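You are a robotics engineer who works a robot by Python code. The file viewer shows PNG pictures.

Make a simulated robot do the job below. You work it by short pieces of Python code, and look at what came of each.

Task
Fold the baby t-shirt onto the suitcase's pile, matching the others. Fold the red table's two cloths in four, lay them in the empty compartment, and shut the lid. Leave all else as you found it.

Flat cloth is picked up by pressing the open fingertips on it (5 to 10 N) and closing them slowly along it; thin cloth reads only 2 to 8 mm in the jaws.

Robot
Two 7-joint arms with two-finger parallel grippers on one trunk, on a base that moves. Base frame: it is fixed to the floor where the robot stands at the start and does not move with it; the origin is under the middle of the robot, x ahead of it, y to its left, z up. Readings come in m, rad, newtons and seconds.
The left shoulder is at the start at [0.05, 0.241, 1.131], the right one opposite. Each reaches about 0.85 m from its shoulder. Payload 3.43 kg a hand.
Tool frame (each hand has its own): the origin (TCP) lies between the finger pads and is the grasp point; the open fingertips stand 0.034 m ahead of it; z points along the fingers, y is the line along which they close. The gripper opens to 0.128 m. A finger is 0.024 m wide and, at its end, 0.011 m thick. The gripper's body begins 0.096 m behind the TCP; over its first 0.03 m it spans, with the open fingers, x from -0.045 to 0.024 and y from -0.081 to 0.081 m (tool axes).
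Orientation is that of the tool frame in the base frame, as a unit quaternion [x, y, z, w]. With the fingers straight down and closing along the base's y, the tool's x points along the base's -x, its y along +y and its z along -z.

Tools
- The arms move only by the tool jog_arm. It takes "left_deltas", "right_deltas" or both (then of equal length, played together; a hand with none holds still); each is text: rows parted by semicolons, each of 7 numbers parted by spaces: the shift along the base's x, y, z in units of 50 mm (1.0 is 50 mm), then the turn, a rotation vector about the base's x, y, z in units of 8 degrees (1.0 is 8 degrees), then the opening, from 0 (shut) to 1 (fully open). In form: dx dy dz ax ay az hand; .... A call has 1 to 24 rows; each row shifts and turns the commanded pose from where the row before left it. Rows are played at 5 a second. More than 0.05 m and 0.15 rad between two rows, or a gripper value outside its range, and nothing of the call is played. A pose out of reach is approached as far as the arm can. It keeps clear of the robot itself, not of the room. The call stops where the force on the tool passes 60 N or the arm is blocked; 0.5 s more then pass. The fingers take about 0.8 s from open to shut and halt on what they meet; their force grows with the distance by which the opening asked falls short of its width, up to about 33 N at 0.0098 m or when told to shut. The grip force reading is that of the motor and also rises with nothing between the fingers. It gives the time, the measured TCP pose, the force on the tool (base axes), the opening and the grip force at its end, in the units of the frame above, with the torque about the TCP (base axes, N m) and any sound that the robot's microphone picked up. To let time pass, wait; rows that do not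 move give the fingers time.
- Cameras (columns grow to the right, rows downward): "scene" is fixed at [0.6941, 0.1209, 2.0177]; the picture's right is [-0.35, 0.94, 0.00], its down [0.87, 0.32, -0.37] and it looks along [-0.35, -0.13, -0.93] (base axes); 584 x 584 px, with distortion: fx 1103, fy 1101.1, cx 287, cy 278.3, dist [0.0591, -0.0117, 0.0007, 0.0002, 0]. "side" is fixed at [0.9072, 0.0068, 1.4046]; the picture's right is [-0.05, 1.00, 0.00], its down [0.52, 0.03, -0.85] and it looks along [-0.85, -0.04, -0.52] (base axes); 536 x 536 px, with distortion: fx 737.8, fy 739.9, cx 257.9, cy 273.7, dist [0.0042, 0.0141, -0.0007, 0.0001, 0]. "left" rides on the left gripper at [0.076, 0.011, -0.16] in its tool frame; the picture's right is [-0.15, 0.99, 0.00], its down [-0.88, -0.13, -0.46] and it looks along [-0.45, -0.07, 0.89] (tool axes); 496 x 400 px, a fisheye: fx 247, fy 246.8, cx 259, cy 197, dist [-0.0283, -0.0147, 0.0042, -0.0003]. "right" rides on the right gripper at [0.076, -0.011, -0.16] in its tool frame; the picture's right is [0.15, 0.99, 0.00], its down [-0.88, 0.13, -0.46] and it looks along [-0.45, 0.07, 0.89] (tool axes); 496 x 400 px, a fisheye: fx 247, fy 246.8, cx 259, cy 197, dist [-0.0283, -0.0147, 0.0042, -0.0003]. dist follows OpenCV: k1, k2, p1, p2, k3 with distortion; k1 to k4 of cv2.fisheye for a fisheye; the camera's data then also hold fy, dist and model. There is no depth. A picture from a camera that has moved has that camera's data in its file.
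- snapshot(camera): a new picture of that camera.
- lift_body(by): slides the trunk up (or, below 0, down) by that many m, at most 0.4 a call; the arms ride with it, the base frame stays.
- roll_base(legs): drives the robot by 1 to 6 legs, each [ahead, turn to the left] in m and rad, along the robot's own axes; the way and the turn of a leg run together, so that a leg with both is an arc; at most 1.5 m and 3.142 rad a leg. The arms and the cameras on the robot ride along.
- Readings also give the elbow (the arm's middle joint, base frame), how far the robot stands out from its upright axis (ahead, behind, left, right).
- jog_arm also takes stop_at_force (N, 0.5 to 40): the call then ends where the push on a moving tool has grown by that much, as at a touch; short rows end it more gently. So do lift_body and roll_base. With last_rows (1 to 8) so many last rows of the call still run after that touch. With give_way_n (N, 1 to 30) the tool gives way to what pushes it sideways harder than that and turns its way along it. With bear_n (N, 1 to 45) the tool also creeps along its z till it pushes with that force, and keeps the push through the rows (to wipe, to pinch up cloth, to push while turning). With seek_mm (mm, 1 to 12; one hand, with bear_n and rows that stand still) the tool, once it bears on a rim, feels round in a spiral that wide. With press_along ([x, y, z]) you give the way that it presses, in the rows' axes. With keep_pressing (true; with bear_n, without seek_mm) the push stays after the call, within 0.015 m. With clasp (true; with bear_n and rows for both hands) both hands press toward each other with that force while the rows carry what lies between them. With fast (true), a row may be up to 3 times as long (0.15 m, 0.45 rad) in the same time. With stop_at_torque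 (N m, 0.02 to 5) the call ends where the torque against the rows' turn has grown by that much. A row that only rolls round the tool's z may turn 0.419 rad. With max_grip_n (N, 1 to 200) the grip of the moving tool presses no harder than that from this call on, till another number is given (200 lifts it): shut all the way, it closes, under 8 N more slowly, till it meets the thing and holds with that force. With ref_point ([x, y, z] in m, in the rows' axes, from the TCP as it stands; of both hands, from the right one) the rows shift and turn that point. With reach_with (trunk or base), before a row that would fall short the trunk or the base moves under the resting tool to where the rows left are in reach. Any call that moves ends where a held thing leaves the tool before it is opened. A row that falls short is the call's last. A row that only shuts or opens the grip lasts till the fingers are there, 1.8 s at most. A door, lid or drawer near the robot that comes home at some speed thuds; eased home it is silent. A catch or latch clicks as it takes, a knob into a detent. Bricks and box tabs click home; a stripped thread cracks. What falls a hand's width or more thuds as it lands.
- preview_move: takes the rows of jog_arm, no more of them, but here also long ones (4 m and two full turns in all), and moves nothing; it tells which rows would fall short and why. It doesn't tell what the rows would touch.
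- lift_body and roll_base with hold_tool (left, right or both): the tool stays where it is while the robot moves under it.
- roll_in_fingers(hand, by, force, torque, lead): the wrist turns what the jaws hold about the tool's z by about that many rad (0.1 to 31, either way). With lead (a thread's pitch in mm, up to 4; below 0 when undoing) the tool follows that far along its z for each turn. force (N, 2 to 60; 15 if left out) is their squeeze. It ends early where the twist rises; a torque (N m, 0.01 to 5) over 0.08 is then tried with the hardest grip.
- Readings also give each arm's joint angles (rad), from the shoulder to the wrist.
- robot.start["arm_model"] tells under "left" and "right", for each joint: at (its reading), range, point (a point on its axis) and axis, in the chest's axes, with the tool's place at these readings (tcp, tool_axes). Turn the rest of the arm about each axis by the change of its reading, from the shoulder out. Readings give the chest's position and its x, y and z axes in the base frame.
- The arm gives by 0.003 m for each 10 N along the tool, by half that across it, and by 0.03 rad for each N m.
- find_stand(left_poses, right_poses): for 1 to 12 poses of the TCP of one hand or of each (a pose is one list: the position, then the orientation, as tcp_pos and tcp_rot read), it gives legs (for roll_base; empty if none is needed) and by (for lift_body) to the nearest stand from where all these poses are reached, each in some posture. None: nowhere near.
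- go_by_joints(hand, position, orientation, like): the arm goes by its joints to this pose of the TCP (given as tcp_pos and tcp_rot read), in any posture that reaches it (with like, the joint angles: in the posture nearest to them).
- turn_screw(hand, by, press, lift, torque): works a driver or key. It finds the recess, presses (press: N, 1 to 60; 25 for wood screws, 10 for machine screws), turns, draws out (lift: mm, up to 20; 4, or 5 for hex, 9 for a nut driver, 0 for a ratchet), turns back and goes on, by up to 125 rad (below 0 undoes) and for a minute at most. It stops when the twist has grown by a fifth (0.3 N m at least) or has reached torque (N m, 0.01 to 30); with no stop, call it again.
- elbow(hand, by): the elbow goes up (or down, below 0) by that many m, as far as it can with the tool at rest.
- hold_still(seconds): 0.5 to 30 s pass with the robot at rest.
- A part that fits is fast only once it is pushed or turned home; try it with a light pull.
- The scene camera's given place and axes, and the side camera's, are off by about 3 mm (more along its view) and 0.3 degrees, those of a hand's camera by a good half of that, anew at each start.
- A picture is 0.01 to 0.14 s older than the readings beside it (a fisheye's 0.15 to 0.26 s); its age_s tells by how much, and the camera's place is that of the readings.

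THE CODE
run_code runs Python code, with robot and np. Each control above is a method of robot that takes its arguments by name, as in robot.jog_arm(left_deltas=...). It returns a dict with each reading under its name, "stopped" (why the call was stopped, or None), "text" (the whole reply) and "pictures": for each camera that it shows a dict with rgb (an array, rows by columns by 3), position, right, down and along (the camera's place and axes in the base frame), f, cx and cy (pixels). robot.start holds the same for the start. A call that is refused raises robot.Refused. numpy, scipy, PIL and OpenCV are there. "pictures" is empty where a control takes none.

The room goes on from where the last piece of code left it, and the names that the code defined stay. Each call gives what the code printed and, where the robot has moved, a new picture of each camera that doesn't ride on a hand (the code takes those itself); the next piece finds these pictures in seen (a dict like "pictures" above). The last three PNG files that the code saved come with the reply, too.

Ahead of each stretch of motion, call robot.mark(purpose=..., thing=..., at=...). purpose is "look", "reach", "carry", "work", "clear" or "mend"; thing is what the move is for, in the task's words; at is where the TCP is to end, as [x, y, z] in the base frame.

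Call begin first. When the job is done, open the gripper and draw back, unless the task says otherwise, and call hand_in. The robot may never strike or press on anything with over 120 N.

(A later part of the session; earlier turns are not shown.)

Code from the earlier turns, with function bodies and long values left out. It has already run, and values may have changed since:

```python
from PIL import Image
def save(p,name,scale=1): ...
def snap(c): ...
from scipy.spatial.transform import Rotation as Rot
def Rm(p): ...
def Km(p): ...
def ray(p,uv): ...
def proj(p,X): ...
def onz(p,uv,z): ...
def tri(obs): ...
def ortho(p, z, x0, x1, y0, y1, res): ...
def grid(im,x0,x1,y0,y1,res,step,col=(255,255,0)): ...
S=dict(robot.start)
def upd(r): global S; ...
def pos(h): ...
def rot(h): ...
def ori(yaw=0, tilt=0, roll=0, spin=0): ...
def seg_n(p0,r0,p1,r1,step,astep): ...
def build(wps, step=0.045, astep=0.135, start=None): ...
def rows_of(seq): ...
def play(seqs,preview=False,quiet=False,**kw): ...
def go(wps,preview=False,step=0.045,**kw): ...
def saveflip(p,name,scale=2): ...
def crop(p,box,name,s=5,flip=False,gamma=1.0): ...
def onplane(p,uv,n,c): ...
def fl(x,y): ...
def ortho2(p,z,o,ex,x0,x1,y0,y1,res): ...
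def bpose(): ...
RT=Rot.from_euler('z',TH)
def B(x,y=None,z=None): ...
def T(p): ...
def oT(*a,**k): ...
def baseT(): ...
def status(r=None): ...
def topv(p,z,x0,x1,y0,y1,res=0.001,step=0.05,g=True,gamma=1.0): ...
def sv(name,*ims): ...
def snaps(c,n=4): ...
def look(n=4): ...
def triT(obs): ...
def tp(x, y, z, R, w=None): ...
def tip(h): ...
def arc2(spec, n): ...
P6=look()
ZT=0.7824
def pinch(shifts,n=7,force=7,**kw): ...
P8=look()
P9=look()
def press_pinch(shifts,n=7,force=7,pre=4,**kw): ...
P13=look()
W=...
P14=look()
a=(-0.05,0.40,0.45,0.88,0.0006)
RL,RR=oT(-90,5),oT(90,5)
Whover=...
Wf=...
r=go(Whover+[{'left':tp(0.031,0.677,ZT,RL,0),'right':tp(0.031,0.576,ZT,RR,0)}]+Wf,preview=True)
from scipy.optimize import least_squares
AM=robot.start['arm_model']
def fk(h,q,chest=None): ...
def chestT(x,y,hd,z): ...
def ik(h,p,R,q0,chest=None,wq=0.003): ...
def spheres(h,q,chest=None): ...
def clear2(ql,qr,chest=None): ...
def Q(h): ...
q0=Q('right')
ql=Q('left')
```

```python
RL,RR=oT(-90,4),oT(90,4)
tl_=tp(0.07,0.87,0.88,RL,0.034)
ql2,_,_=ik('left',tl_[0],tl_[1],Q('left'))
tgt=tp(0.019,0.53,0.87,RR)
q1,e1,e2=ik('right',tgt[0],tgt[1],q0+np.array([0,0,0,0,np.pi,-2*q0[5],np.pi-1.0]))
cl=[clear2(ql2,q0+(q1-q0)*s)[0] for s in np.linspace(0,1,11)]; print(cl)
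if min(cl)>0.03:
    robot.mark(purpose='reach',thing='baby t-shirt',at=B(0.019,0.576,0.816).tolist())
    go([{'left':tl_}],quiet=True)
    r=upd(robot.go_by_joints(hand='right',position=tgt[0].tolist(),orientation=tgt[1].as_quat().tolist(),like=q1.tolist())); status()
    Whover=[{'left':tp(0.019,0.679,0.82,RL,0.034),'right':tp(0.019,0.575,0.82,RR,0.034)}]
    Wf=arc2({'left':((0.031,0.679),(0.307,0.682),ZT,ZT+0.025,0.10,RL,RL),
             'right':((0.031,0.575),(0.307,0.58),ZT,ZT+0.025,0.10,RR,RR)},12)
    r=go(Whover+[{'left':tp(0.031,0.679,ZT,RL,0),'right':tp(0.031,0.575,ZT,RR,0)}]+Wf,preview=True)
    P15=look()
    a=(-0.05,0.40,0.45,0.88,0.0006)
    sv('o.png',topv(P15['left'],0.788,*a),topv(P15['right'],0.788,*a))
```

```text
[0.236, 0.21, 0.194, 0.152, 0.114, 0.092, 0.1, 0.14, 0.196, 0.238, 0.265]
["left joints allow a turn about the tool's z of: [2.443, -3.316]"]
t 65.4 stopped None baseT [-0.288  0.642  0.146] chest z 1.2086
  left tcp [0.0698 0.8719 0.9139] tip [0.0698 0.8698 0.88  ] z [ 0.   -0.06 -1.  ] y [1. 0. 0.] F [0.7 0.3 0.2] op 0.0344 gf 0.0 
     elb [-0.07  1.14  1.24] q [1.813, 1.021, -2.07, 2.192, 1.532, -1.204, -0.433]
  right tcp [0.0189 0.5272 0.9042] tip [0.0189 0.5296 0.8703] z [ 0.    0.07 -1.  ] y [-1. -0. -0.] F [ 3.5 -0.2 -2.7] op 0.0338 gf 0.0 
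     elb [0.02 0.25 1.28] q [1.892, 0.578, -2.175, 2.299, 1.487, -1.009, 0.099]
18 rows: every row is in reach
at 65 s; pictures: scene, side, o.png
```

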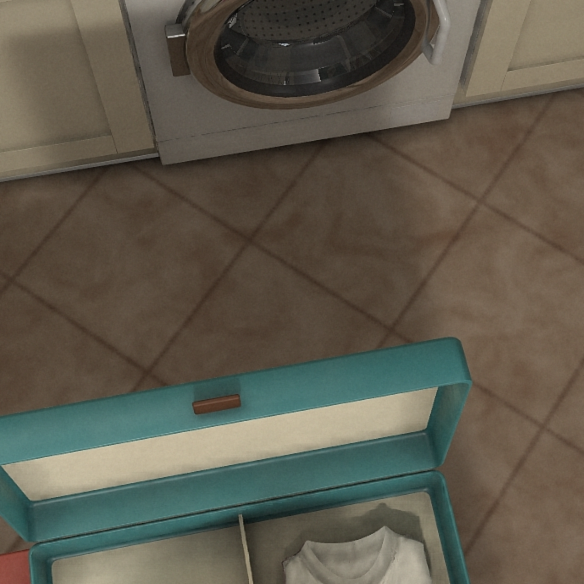

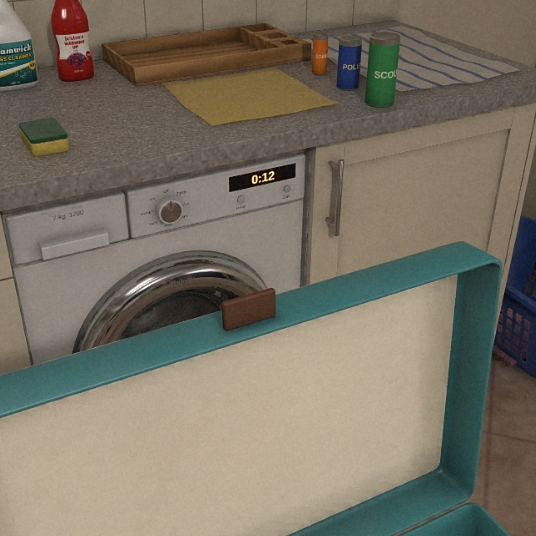

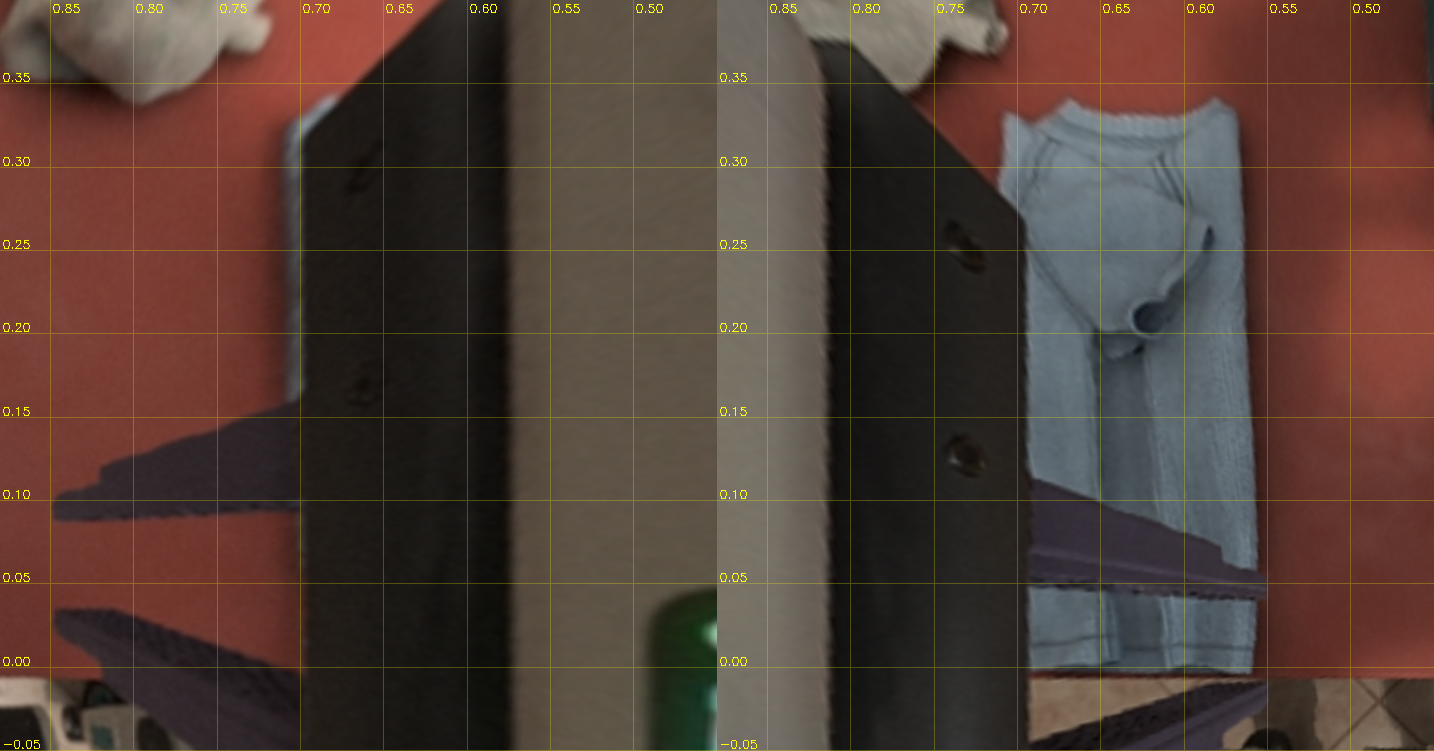

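```python
r=go([{'left':tp(0.019,0.679,0.825,RL,0.034),'right':tp(0.019,0.575,0.825,RR,0.034)}])
print(clear2(Q('left'),Q('right')))
P16=look()
a=(-0.06,0.14,0.52,0.76,0.0004)
sv('o.png',topv(P16['left'],0.788,*a,0.02),topv(P16['right'],0.788,*a,0.02))
```

```text
["left joints allow a turn about the tool's z of: [3.142, -3.142]", "right joints allow a turn about the tool's z of: [2.967, -3.316]"]
t 66.9 stopped None baseT [-0.289  0.642  0.146] chest z 1.2103
  left tcp [0.0187 0.6822 0.8586] tip [0.0185 0.6798 0.8247] z [-0.01 -0.07 -1.  ] y [ 1.   -0.   -0.01] F [ 0.4 -1.2  0.1] op 0.0344 gf 0.0 
     elb [0.06 0.98 1.21] q [1.585, 0.358, -2.0, 2.101, 1.349, -1.131, 0.204]
  right tcp [0.0188 0.5735 0.8584] tip [0.0189 0.576  0.8245] z [ 0.    0.07 -1.  ] y [-1. -0. -0.] F [ 1.3 -1.8 -1.6] op 0.0338 gf 0.1 
     elb [0.06 0.3  1.25] q [1.74, 0.382, -2.171, 2.168, 1.372, -0.97, 0.232]
(0.027, (14, 14))
at 67 s; pictures: scene, side, o.png
```

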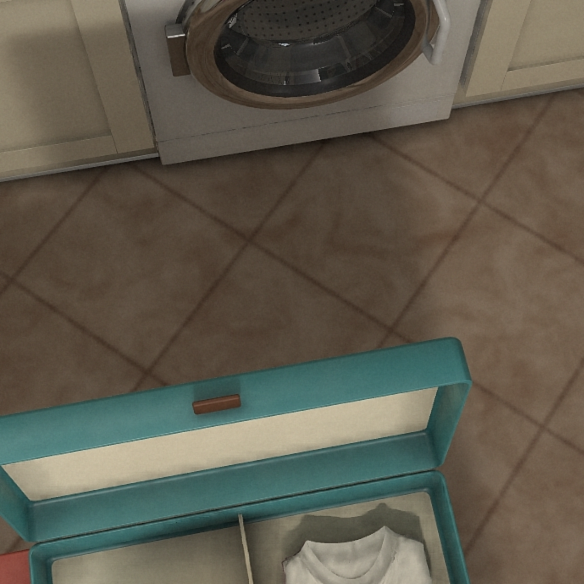

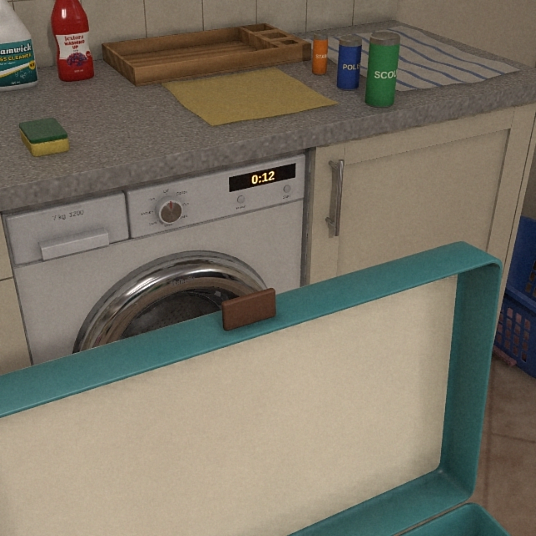

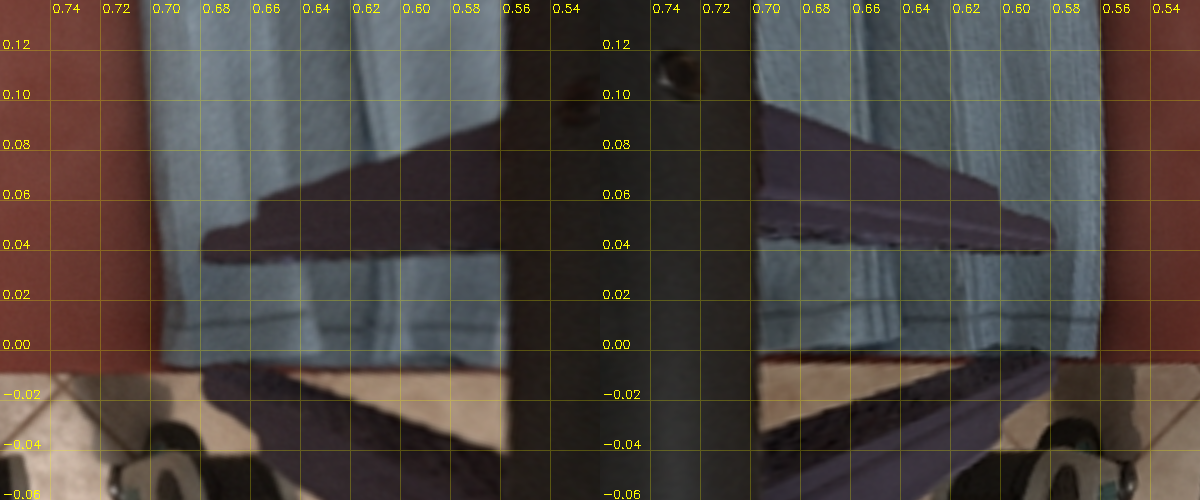

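```python
go([{'left':tp(0.0205,0.679,0.790,RL),'right':tp(0.0205,0.577,0.790,RR),'n':2}],quiet=True)
r=press_pinch({'left':(0.011,0),'right':(0.011,0)})
P17=look()
sv('c.png',*[np.array(crop(P17[c],(170,110,350,250),None,5,flip=True,gamma=0.8)) for c in('left','right')])
```

```text
["left joints allow a turn about the tool's z of: [3.316, -3.491]", "right joints allow a turn about the tool's z of: [2.967, -3.316]"]
["left joints allow a turn about the tool's z of: [3.316, -3.491]", "right joints allow a turn about the tool's z of: [2.967, -3.316]"]
t 70.6 stopped None baseT [-0.288  0.642  0.146] chest z 1.2102
  left tcp [0.0306 0.6798 0.818 ] tip [0.0309 0.6771 0.7841] z [ 0.01 -0.08 -1.  ] y [ 1.   -0.    0.01] F [-0.9  1.5  6.1] op 0.0027 gf 33.2 
     elb [0.06 0.97 1.18] q [1.499, 0.337, -2.046, 2.007, 1.257, -1.079, 0.178]
  right tcp [0.0299 0.5759 0.8187] tip [0.03   0.5782 0.7848] z [ 0.    0.07 -1.  ] y [-1. -0. -0.] F [ 0.1 -0.8  6.1] op 0.0035 gf 31.4 
     elb [0.06 0.31 1.22] q [1.642, 0.347, -2.21, 2.063, 1.299, -0.935, 0.213]
at 71 s; pictures: scene, side, c.png
```

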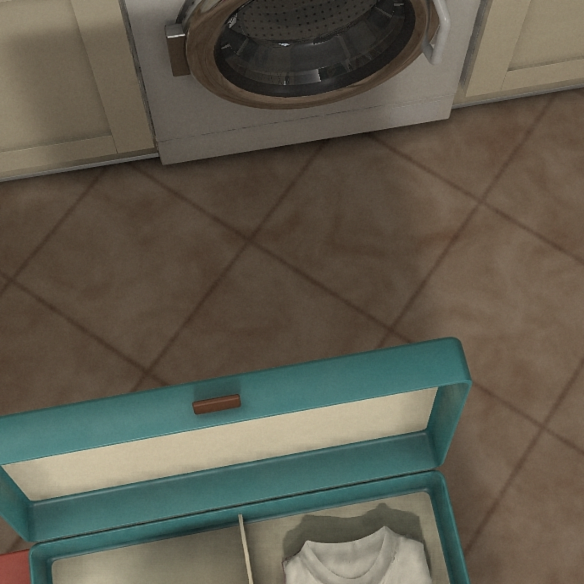

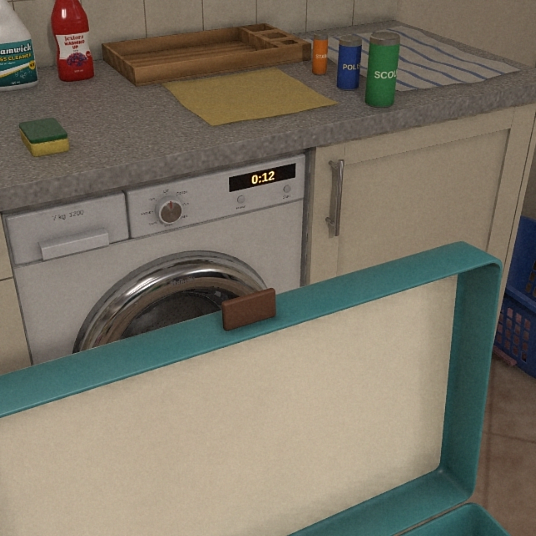

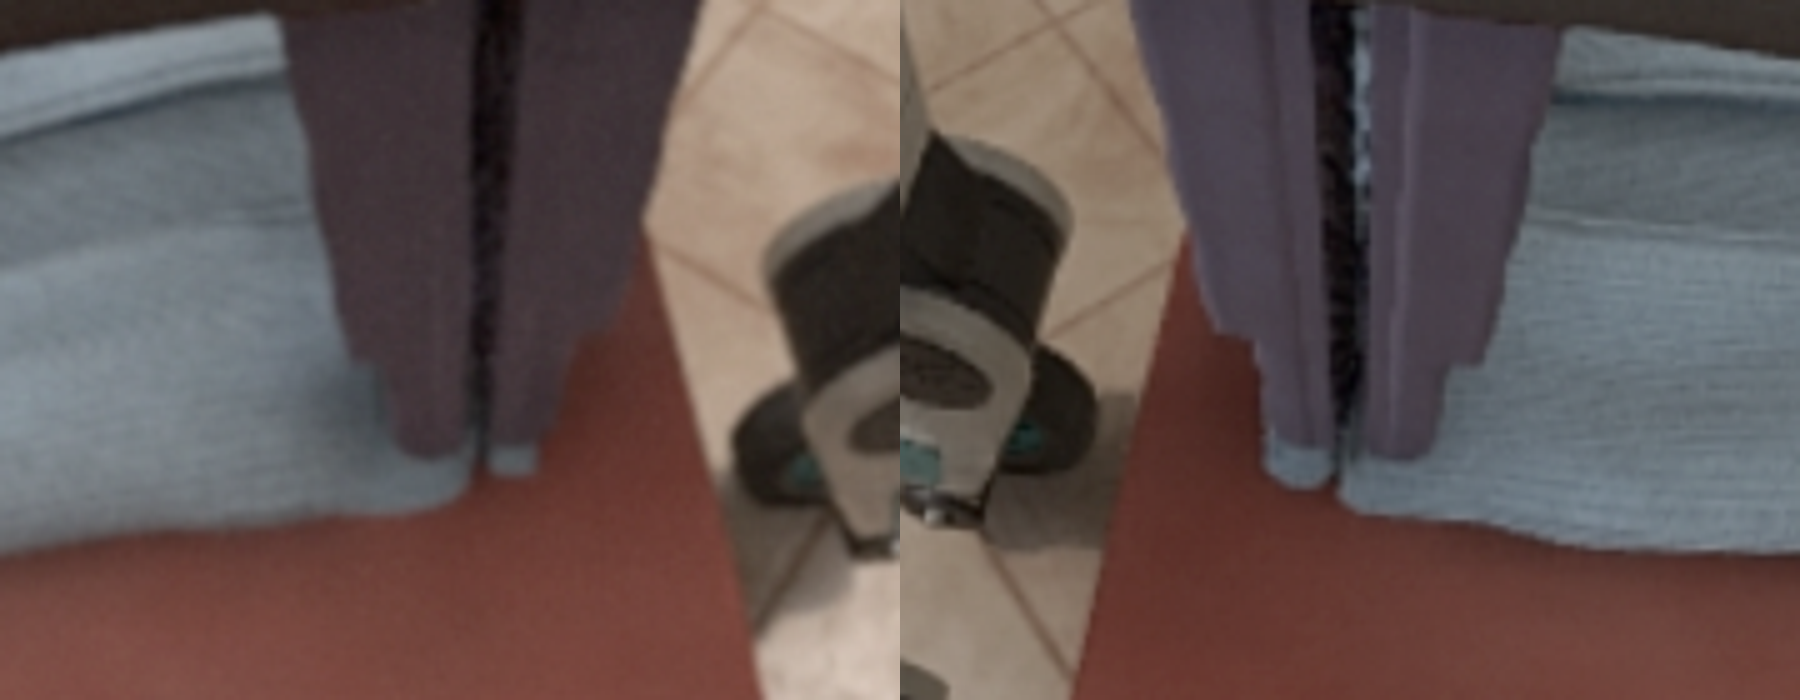

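```python
tl,tr=tip('left'),tip('right')
Wf=arc2({'left':(tl[:2],(0.305,0.681),ZT+0.004,ZT+0.028,0.10,RL,RL),
         'right':(tr[:2],(0.305,0.582),ZT+0.004,ZT+0.028,0.10,RR,RR)},14)
robot.mark(purpose='work',thing='baby t-shirt',at=B(0.305,0.681,0.84).tolist())
r=go(Wf[:7])
P18=look()
saveflip(P18['left'],'l.png');saveflip(P18['right'],'r.png')
```

```text
["left joints allow a turn about the tool's z of: [2.618, -3.316]", "right joints allow a turn about the tool's z of: [3.665, -2.618]"]
t 72.5 stopped None baseT [-0.288  0.642  0.146] chest z 1.2101
  left tcp [0.1688 0.6816 0.9302] tip [0.1686 0.6794 0.8963] z [-0.   -0.06 -1.  ] y [ 1.  0. -0.] F [ 0.9 -0.3  0. ] op 0.0027 gf 32.8 
     elb [0.06 0.97 1.24] q [1.67, 0.333, -1.838, 1.613, 1.681, -1.276, -0.325]
  right tcp [0.1689 0.5774 0.9284] tip [0.1688 0.5798 0.8945] z [-0.    0.07 -1.  ] y [-1.  0.  0.] F [ 2.   0.1 -0.7] op 0.0034 gf 30.9 
     elb [0.05 0.3  1.26] q [1.785, 0.384, -1.993, 1.672, 1.773, -1.152, -0.354]
at 73 s; pictures: scene, side, l.png, r.png
```

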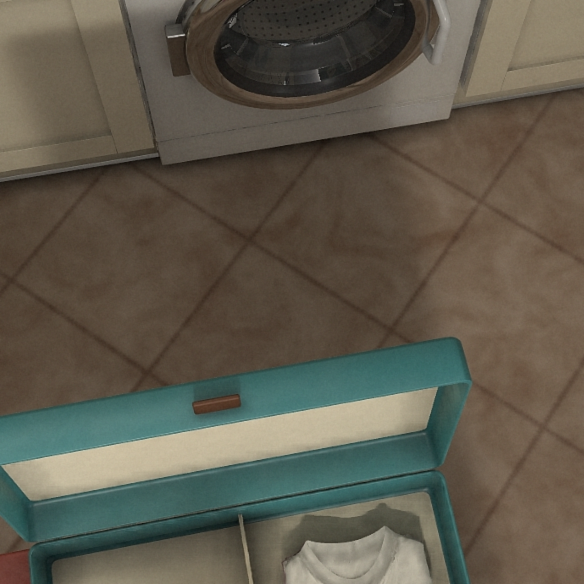

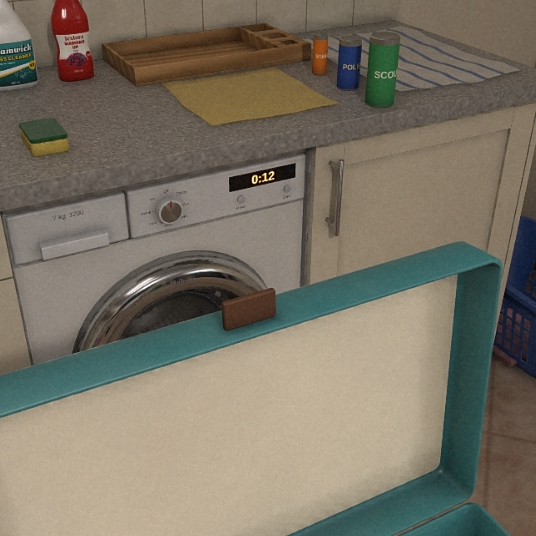

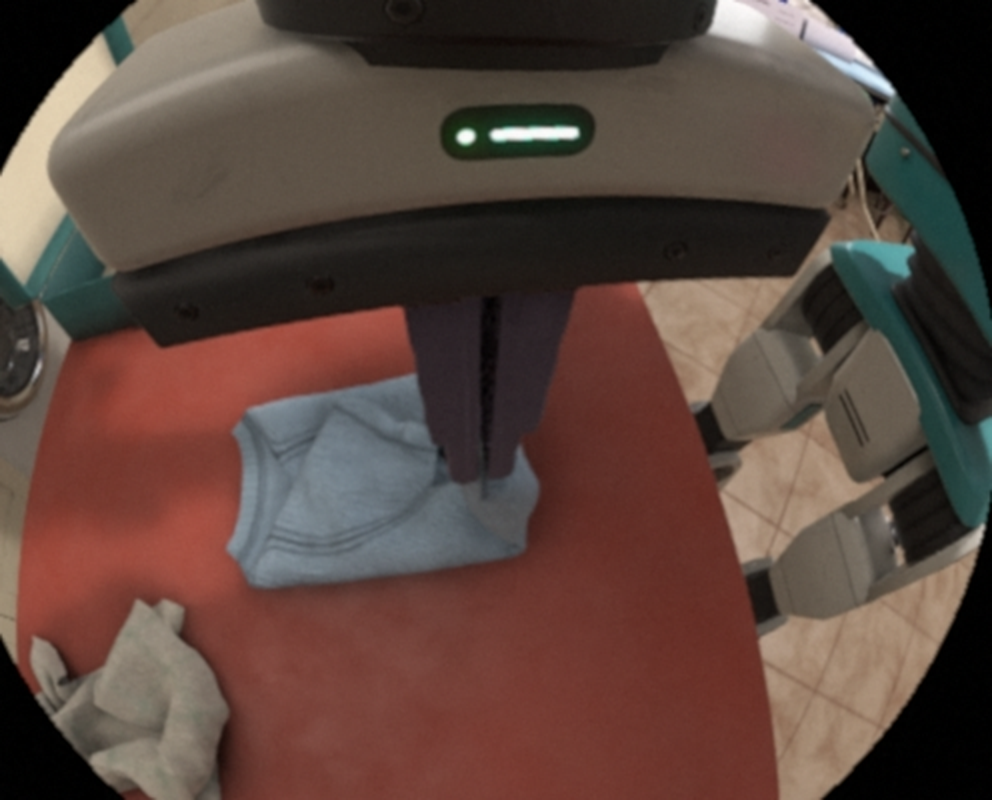

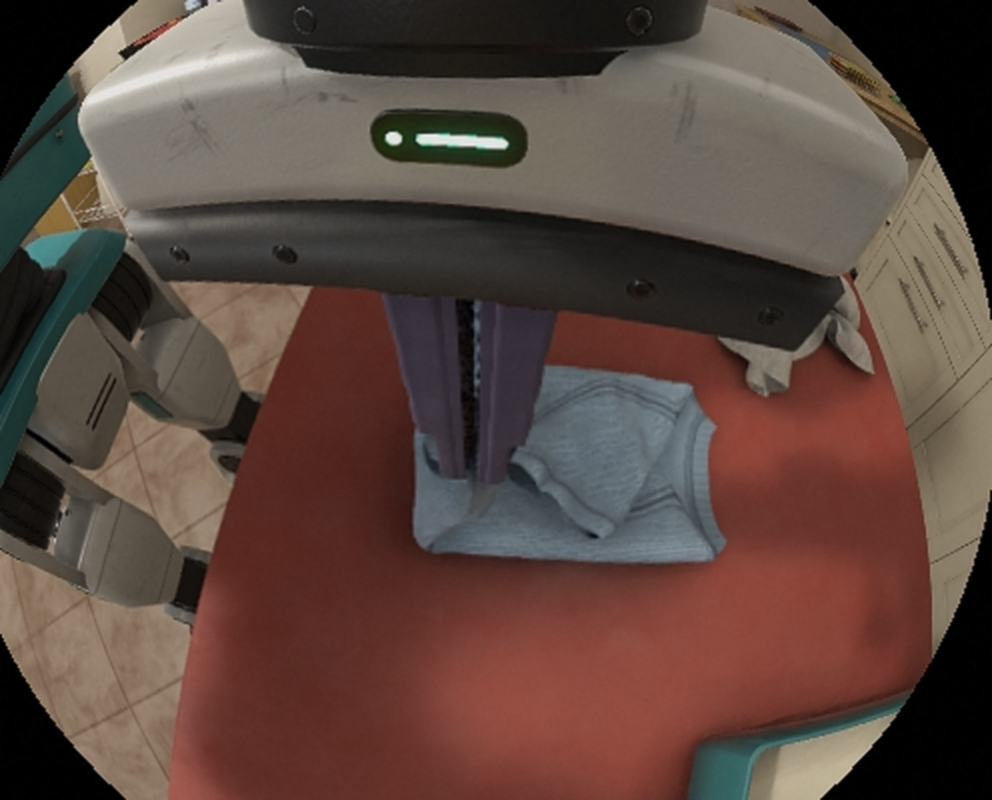

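```python
Wf=arc2({'left':(tl[:2],(0.303,0.682),ZT+0.002,ZT+0.024,0.10,RL,RL),
         'right':(tr[:2],(0.303,0.583),ZT+0.002,ZT+0.024,0.10,RR,RR)},14)
r=go(Wf[7:])
P19=look()
saveflip(P19['left'],'l.png');saveflip(P19['right'],'r.png')
a=(0.1,0.42,0.5,0.78,0.0005)
sv('o.png',topv(P19['left'],0.79,*a,0.02),topv(P19['right'],0.79,*a,0.02))
```

```text
["left joints allow a turn about the tool's z of: [2.094, -3.84]", "right joints allow a turn about the tool's z of: [4.014, -2.094]"]
t 74.6 stopped None baseT [-0.288  0.642  0.146] chest z 1.2105
  left tcp [0.3029 0.6846 0.8397] tip [0.3029 0.6821 0.8058] z [ 0.   -0.07 -1.  ] y [1. 0. 0.] F [ 0.6  0.2 -0.1] op 0.0027 gf 33.2 
     elb [0.07 0.87 1.16] q [1.414, 0.014, -1.822, 0.698, 1.723, -1.241, -0.904]
  right tcp [0.3026 0.5802 0.8408] tip [0.3026 0.5825 0.8069] z [ 0.    0.07 -1.  ] y [-1.  0.  0.] F [ 1.6 -1.8  0.3] op 0.0034 gf 31.1 
     elb [0.07 0.4  1.17] q [1.471, 0.079, -1.948, 0.787, 1.834, -1.187, -0.887]
at 75 s; pictures: scene, side, l.png, r.png, o.png
```

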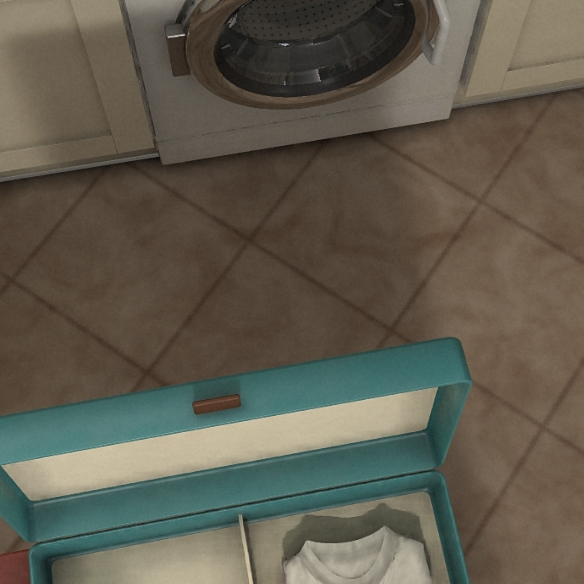

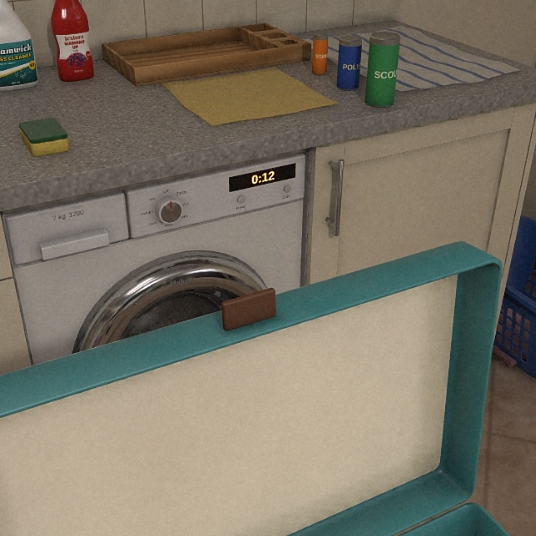

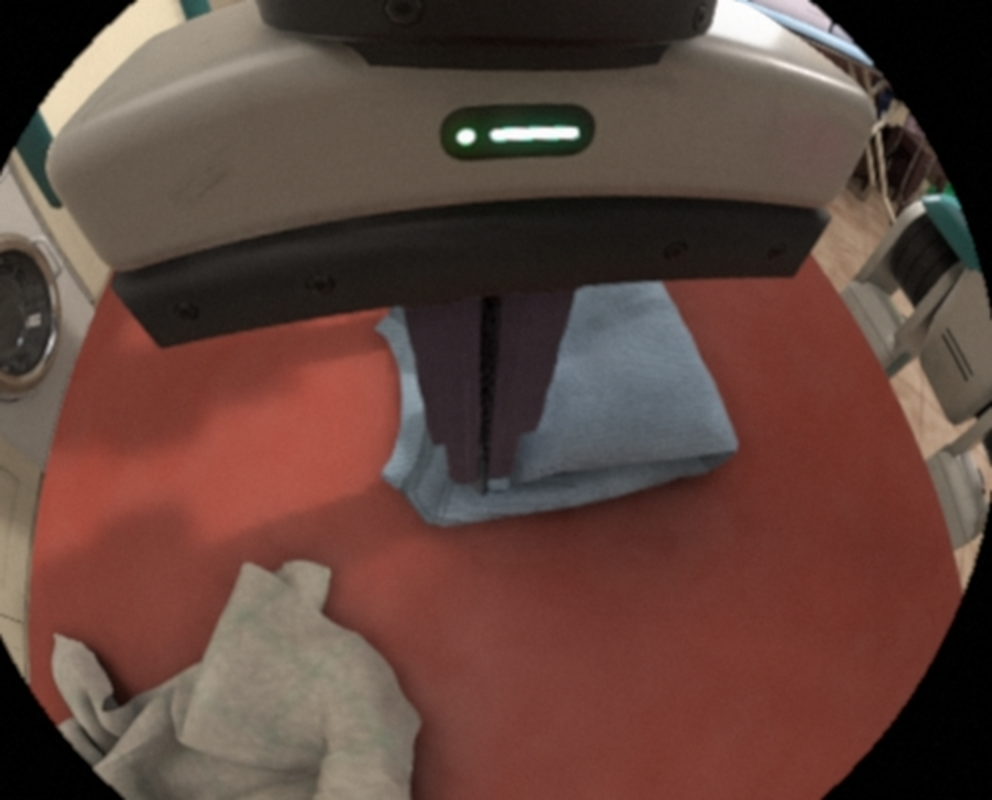

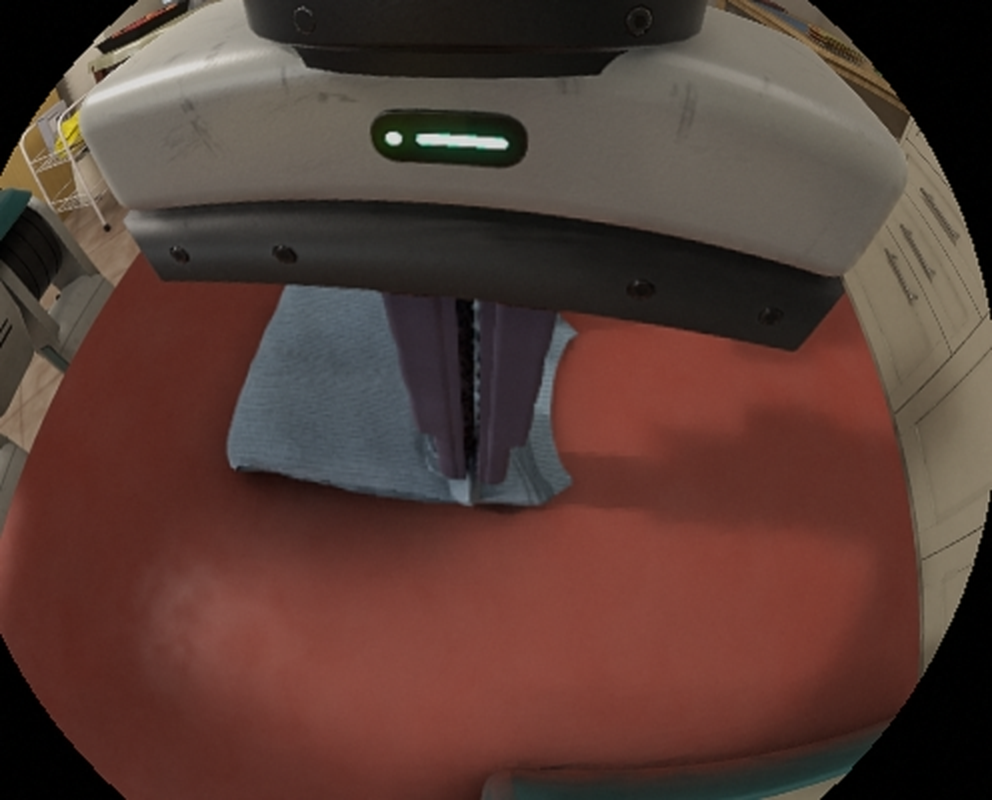

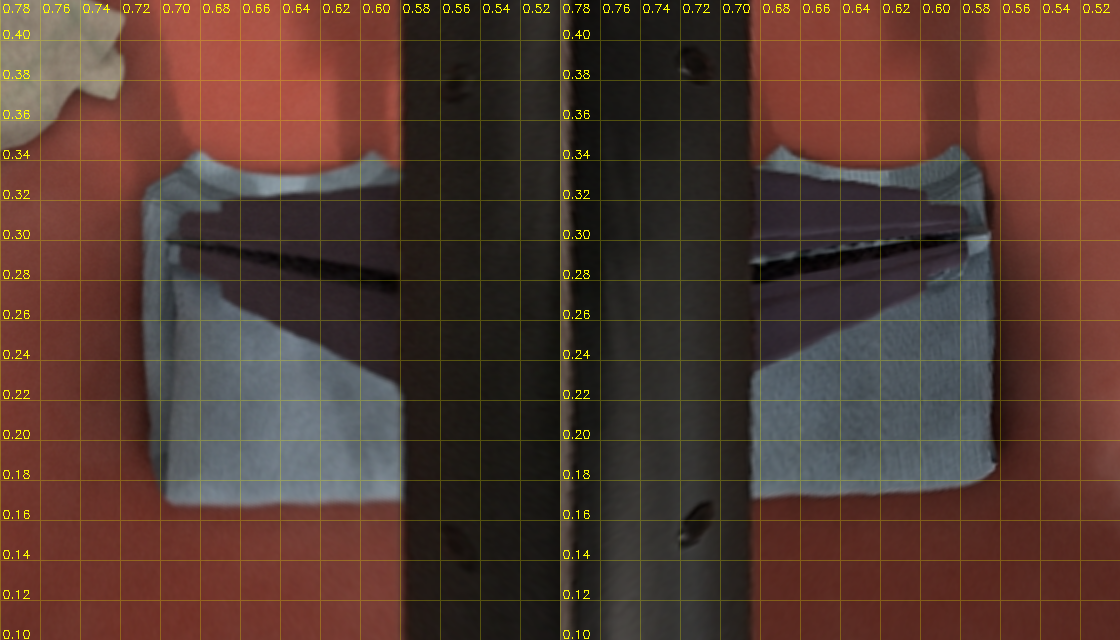

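```python
bt=baseT()
# table leg feet
print('leg R',T(onz(P6['left'],[fl(692,553)],0)),T(onz(P9['left'],[fl(512,602)],0)),T(onz(P8['left'],[fl(606,577)],0)))
print('leg L',T(onz(P6['left'],[fl(285,614)],0)),T(onz(P8['left'],[fl(196,608)],0)))
ims=[]
for p in (P6['left'],P8['left'],P13['right']):
    ims.append(np.array(crop(p,(60,0,430,190),None,4,flip=True,gamma=0.6)))
Image.fromarray(np.vstack(ims[:2])).save('c.png')
ims=[np.array(crop(P18['left'],(0,50,170,290),None,5,flip=True,gamma=0.6)),np.array(crop(P18['right'],(326,50,496,290),None,5,flip=True,gamma=0.6))]
sv('c2.png',*ims)
```

```text
leg R [[0.0163 0.0276 0.    ]] [[ 0.0119  0.0198 -0.    ]] [[0.0173 0.0271 0.    ]]
leg L [[0.0167 0.9125 0.    ]] [[0.0169 0.9133 0.    ]]
at 75 s; pictures: c.png, c2.png
```

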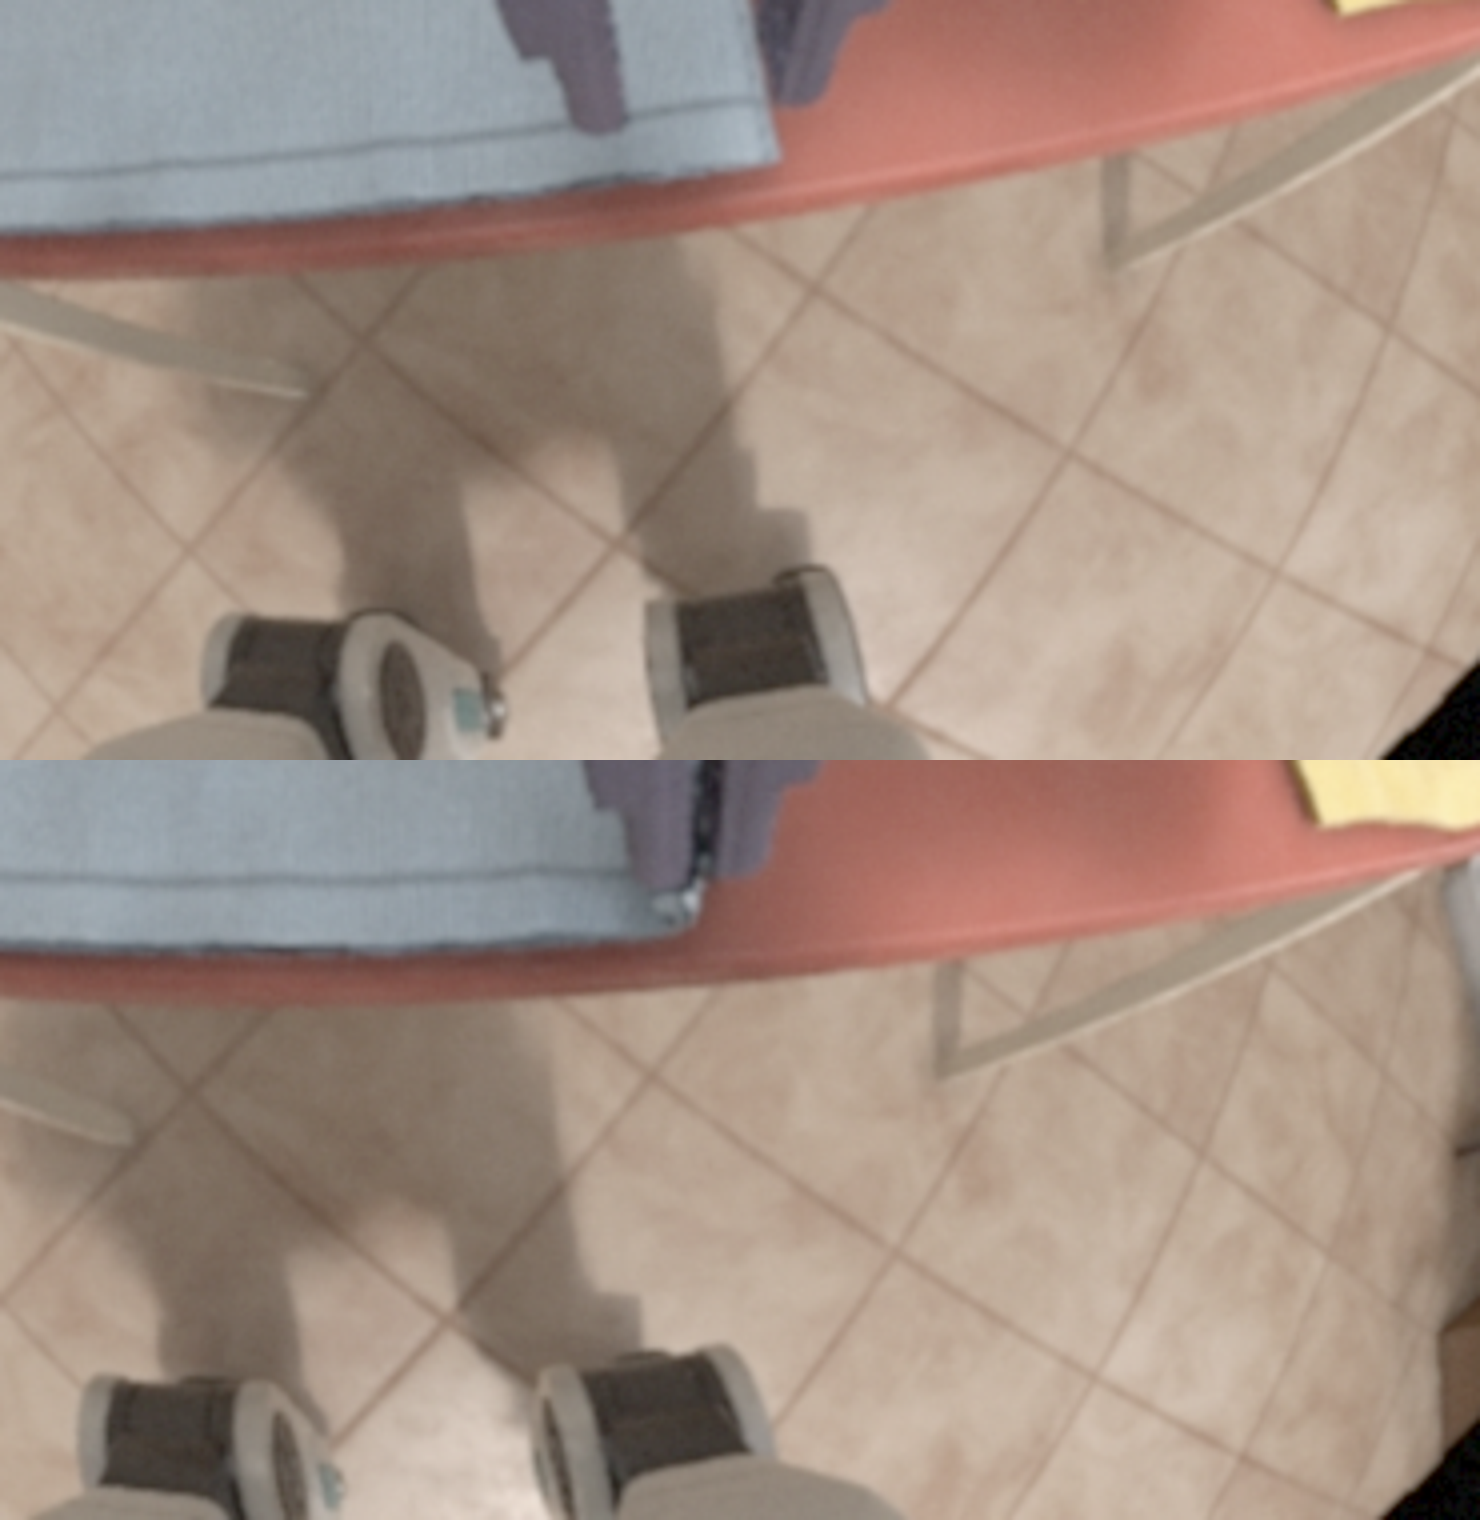

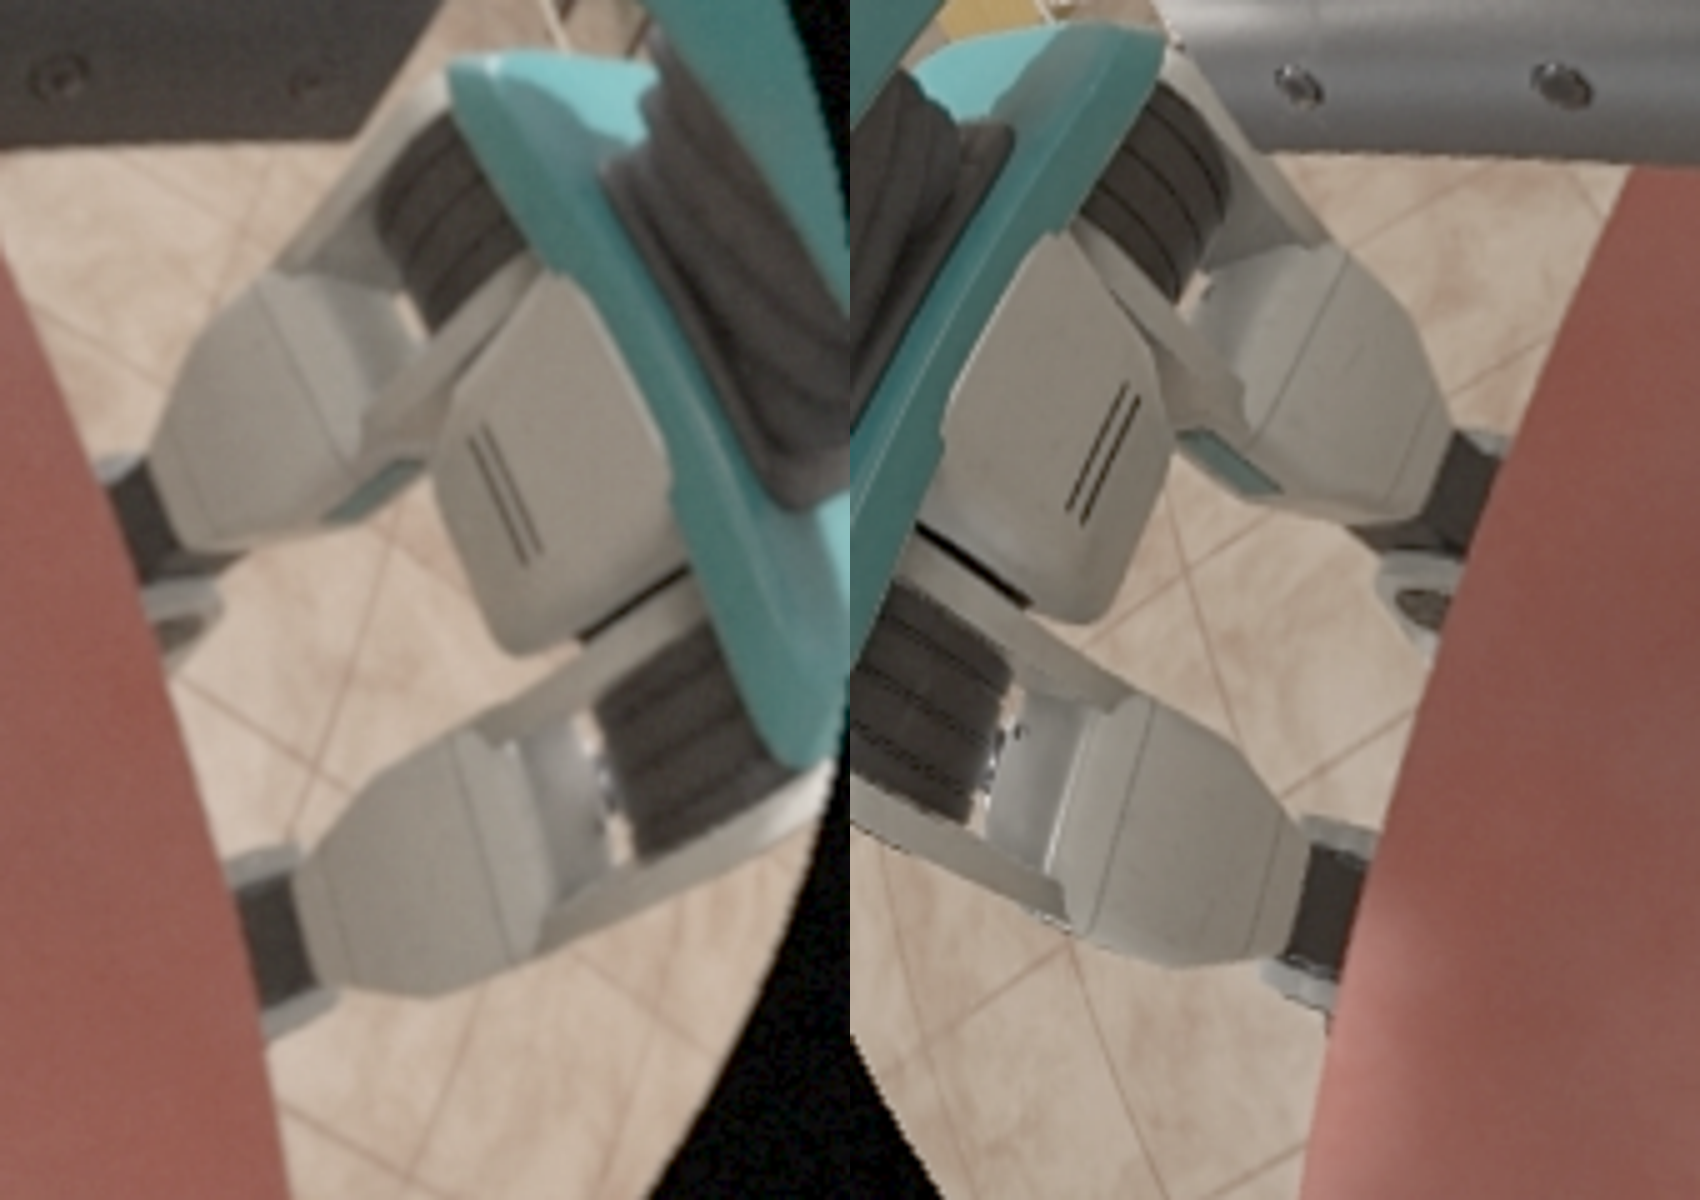

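```python
def uc(box,s,x,y): return (box[2]-x/s-0.5,box[3]-y/s-0.5)
def rel(o):
    X,e=triT(o); return (X-np.array([bt[0],bt[1],0])).round(3),e
bl,br=(0,50,170,290),(326,50,496,290)
print('vent',rel([(P18['left'],uc(bl,5,485,425)),(P18['right'],uc(br,5,233,522))]),rel([(P18['left'],uc(bl,5,540,555)),(P18['right'],uc(br,5,290,397))]))
print('thigh end L outer',rel([(P18['left'],uc(bl,5,325,985)),(P18['right'],uc(br,5,600,430))]))
print('teal corner',rel([(P18['left'],uc(bl,5,790,762)),(P18['right'],uc(br,5,312,40))]))
b6=(60,0,430,190)
print('knee R',rel([(P6['left'],uc(b6,4,678,598)),(P13['right'],fl(735,732))]),rel([(P6['left'],uc(b6,4,805,590)),(P13['right'],fl(805,729))]))
print('knee L',rel([(P6['left'],uc(b6,4,243,617)),(P13['right'],fl(499,718))]),rel([(P6['left'],uc(b6,4,350,622)),(P13['right'],fl(561,724))]))
```

```text
vent (array([ 0.066, -0.031,  0.746]), [[2.4, -1.4], [2.4, 1.6]]) (array([0.065, 0.029, 0.745]), [[2.2, -1.2], [2.0, 1.4]])
thigh end L outer (array([0.072, 0.163, 0.508]), [[1.2, -0.4], [1.0, 0.5]])
teal corner (array([0.045, 0.157, 0.827]), [[0.6, -0.4], [0.4, 0.4]])
knee R (array([ 0.11 , -0.096,  0.318]), [[0.2, 1.3], [0.2, -1.4]]) (array([ 0.126, -0.17 ,  0.436]), [[0.8, 2.4], [0.1, -2.8]])
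knee L (array([0.082, 0.279, 0.202]), [[-0.0, 0.7], [0.3, -0.7]]) (array([0.134, 0.082, 0.469]), [[0.7, 2.1], [0.0, -2.4]])
at 75 s; pictures: none, as the robot has not moved
```

```python
W=[{'left':tp(0.306,0.683,ZT+0.024,RL,0.022),'right':tp(0.306,0.584,ZT+0.024,RR,0.022),'n':2},
   {'left':tp(0.320,0.684,ZT+0.027,oT(-90,4,3),0.036),'right':tp(0.320,0.584,ZT+0.027,oT(90,4,-3),0.036),'n':2},
   {'left':tp(0.342,0.684,ZT+0.04,oT(-90,4,8),0.036),'right':tp(0.342,0.584,ZT+0.04,oT(90,4,-8),0.036),'n':2},
   {'left':tp(0.32,0.70,ZT+0.09,oT(-75,3,4),0.07),'right':tp(0.29,0.52,ZT+0.11,oT(90,4,-4),0.036)},
   {'left':tp(0.27,0.68,ZT+0.11,oT(-35),0.12),'right':tp(0.15,0.42,ZT+0.12,RR,0.036)}]
print((RT.inv()*oT(-90,4,8)).apply([0,0,1]),(RT.inv()*oT(90,4,-8)).apply([0,0,1]))
r=go(W,preview=True)
if 'every row' in r['text']:
    robot.mark(purpose='clear',thing='baby t-shirt',at=B(0.27,0.68,0.926).tolist())
    r=go(W)
    P20=look()
    saveflip(P20['left'],'l.png');saveflip(P20['right'],'r.png')
    a=(0.1,0.42,0.5,0.78,0.0005)
    sv('o.png',topv(P20['left'],0.795,*a,0.02),topv(P20['right'],0.795,*a,0.02))
```

```text
[ 0.1392 -0.0691 -0.9879] [ 0.1392  0.0691 -0.9879]
15 rows: every row is in reach
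["left joints allow a turn about the tool's z of: [3.142, -2.793]", "right joints allow a turn about the tool's z of: [3.665, -2.269]"]
t 78.7 stopped None baseT [-0.288  0.642  0.146] chest z 1.2113
  left tcp [0.2701 0.6801 0.9269] tip [0.2701 0.6802 0.8929] z [ 0.  0. -1.] y [0.58 0.82 0.  ] F [ 0.8  0.7 -0.1] op 0.1205 gf 0.0 
     elb [0.07 0.9  1.22] q [1.63, 0.101, -1.868, 1.035, 1.772, -1.354, 0.281]
  right tcp [0.1501 0.4175 0.9361] tip [0.15   0.4199 0.9022] z [-0.    0.07 -1.  ] y [-1.   -0.01  0.  ] F [ 3.1 -0.5 -1.3] op 0.0355 gf 0.1 
     elb [-0.03  0.18  1.27] q [1.883, 0.862, -2.098, 1.899, 1.721, -1.18, -0.621]
at 79 s; pictures: scene, side, l.png, r.png, o.png
```

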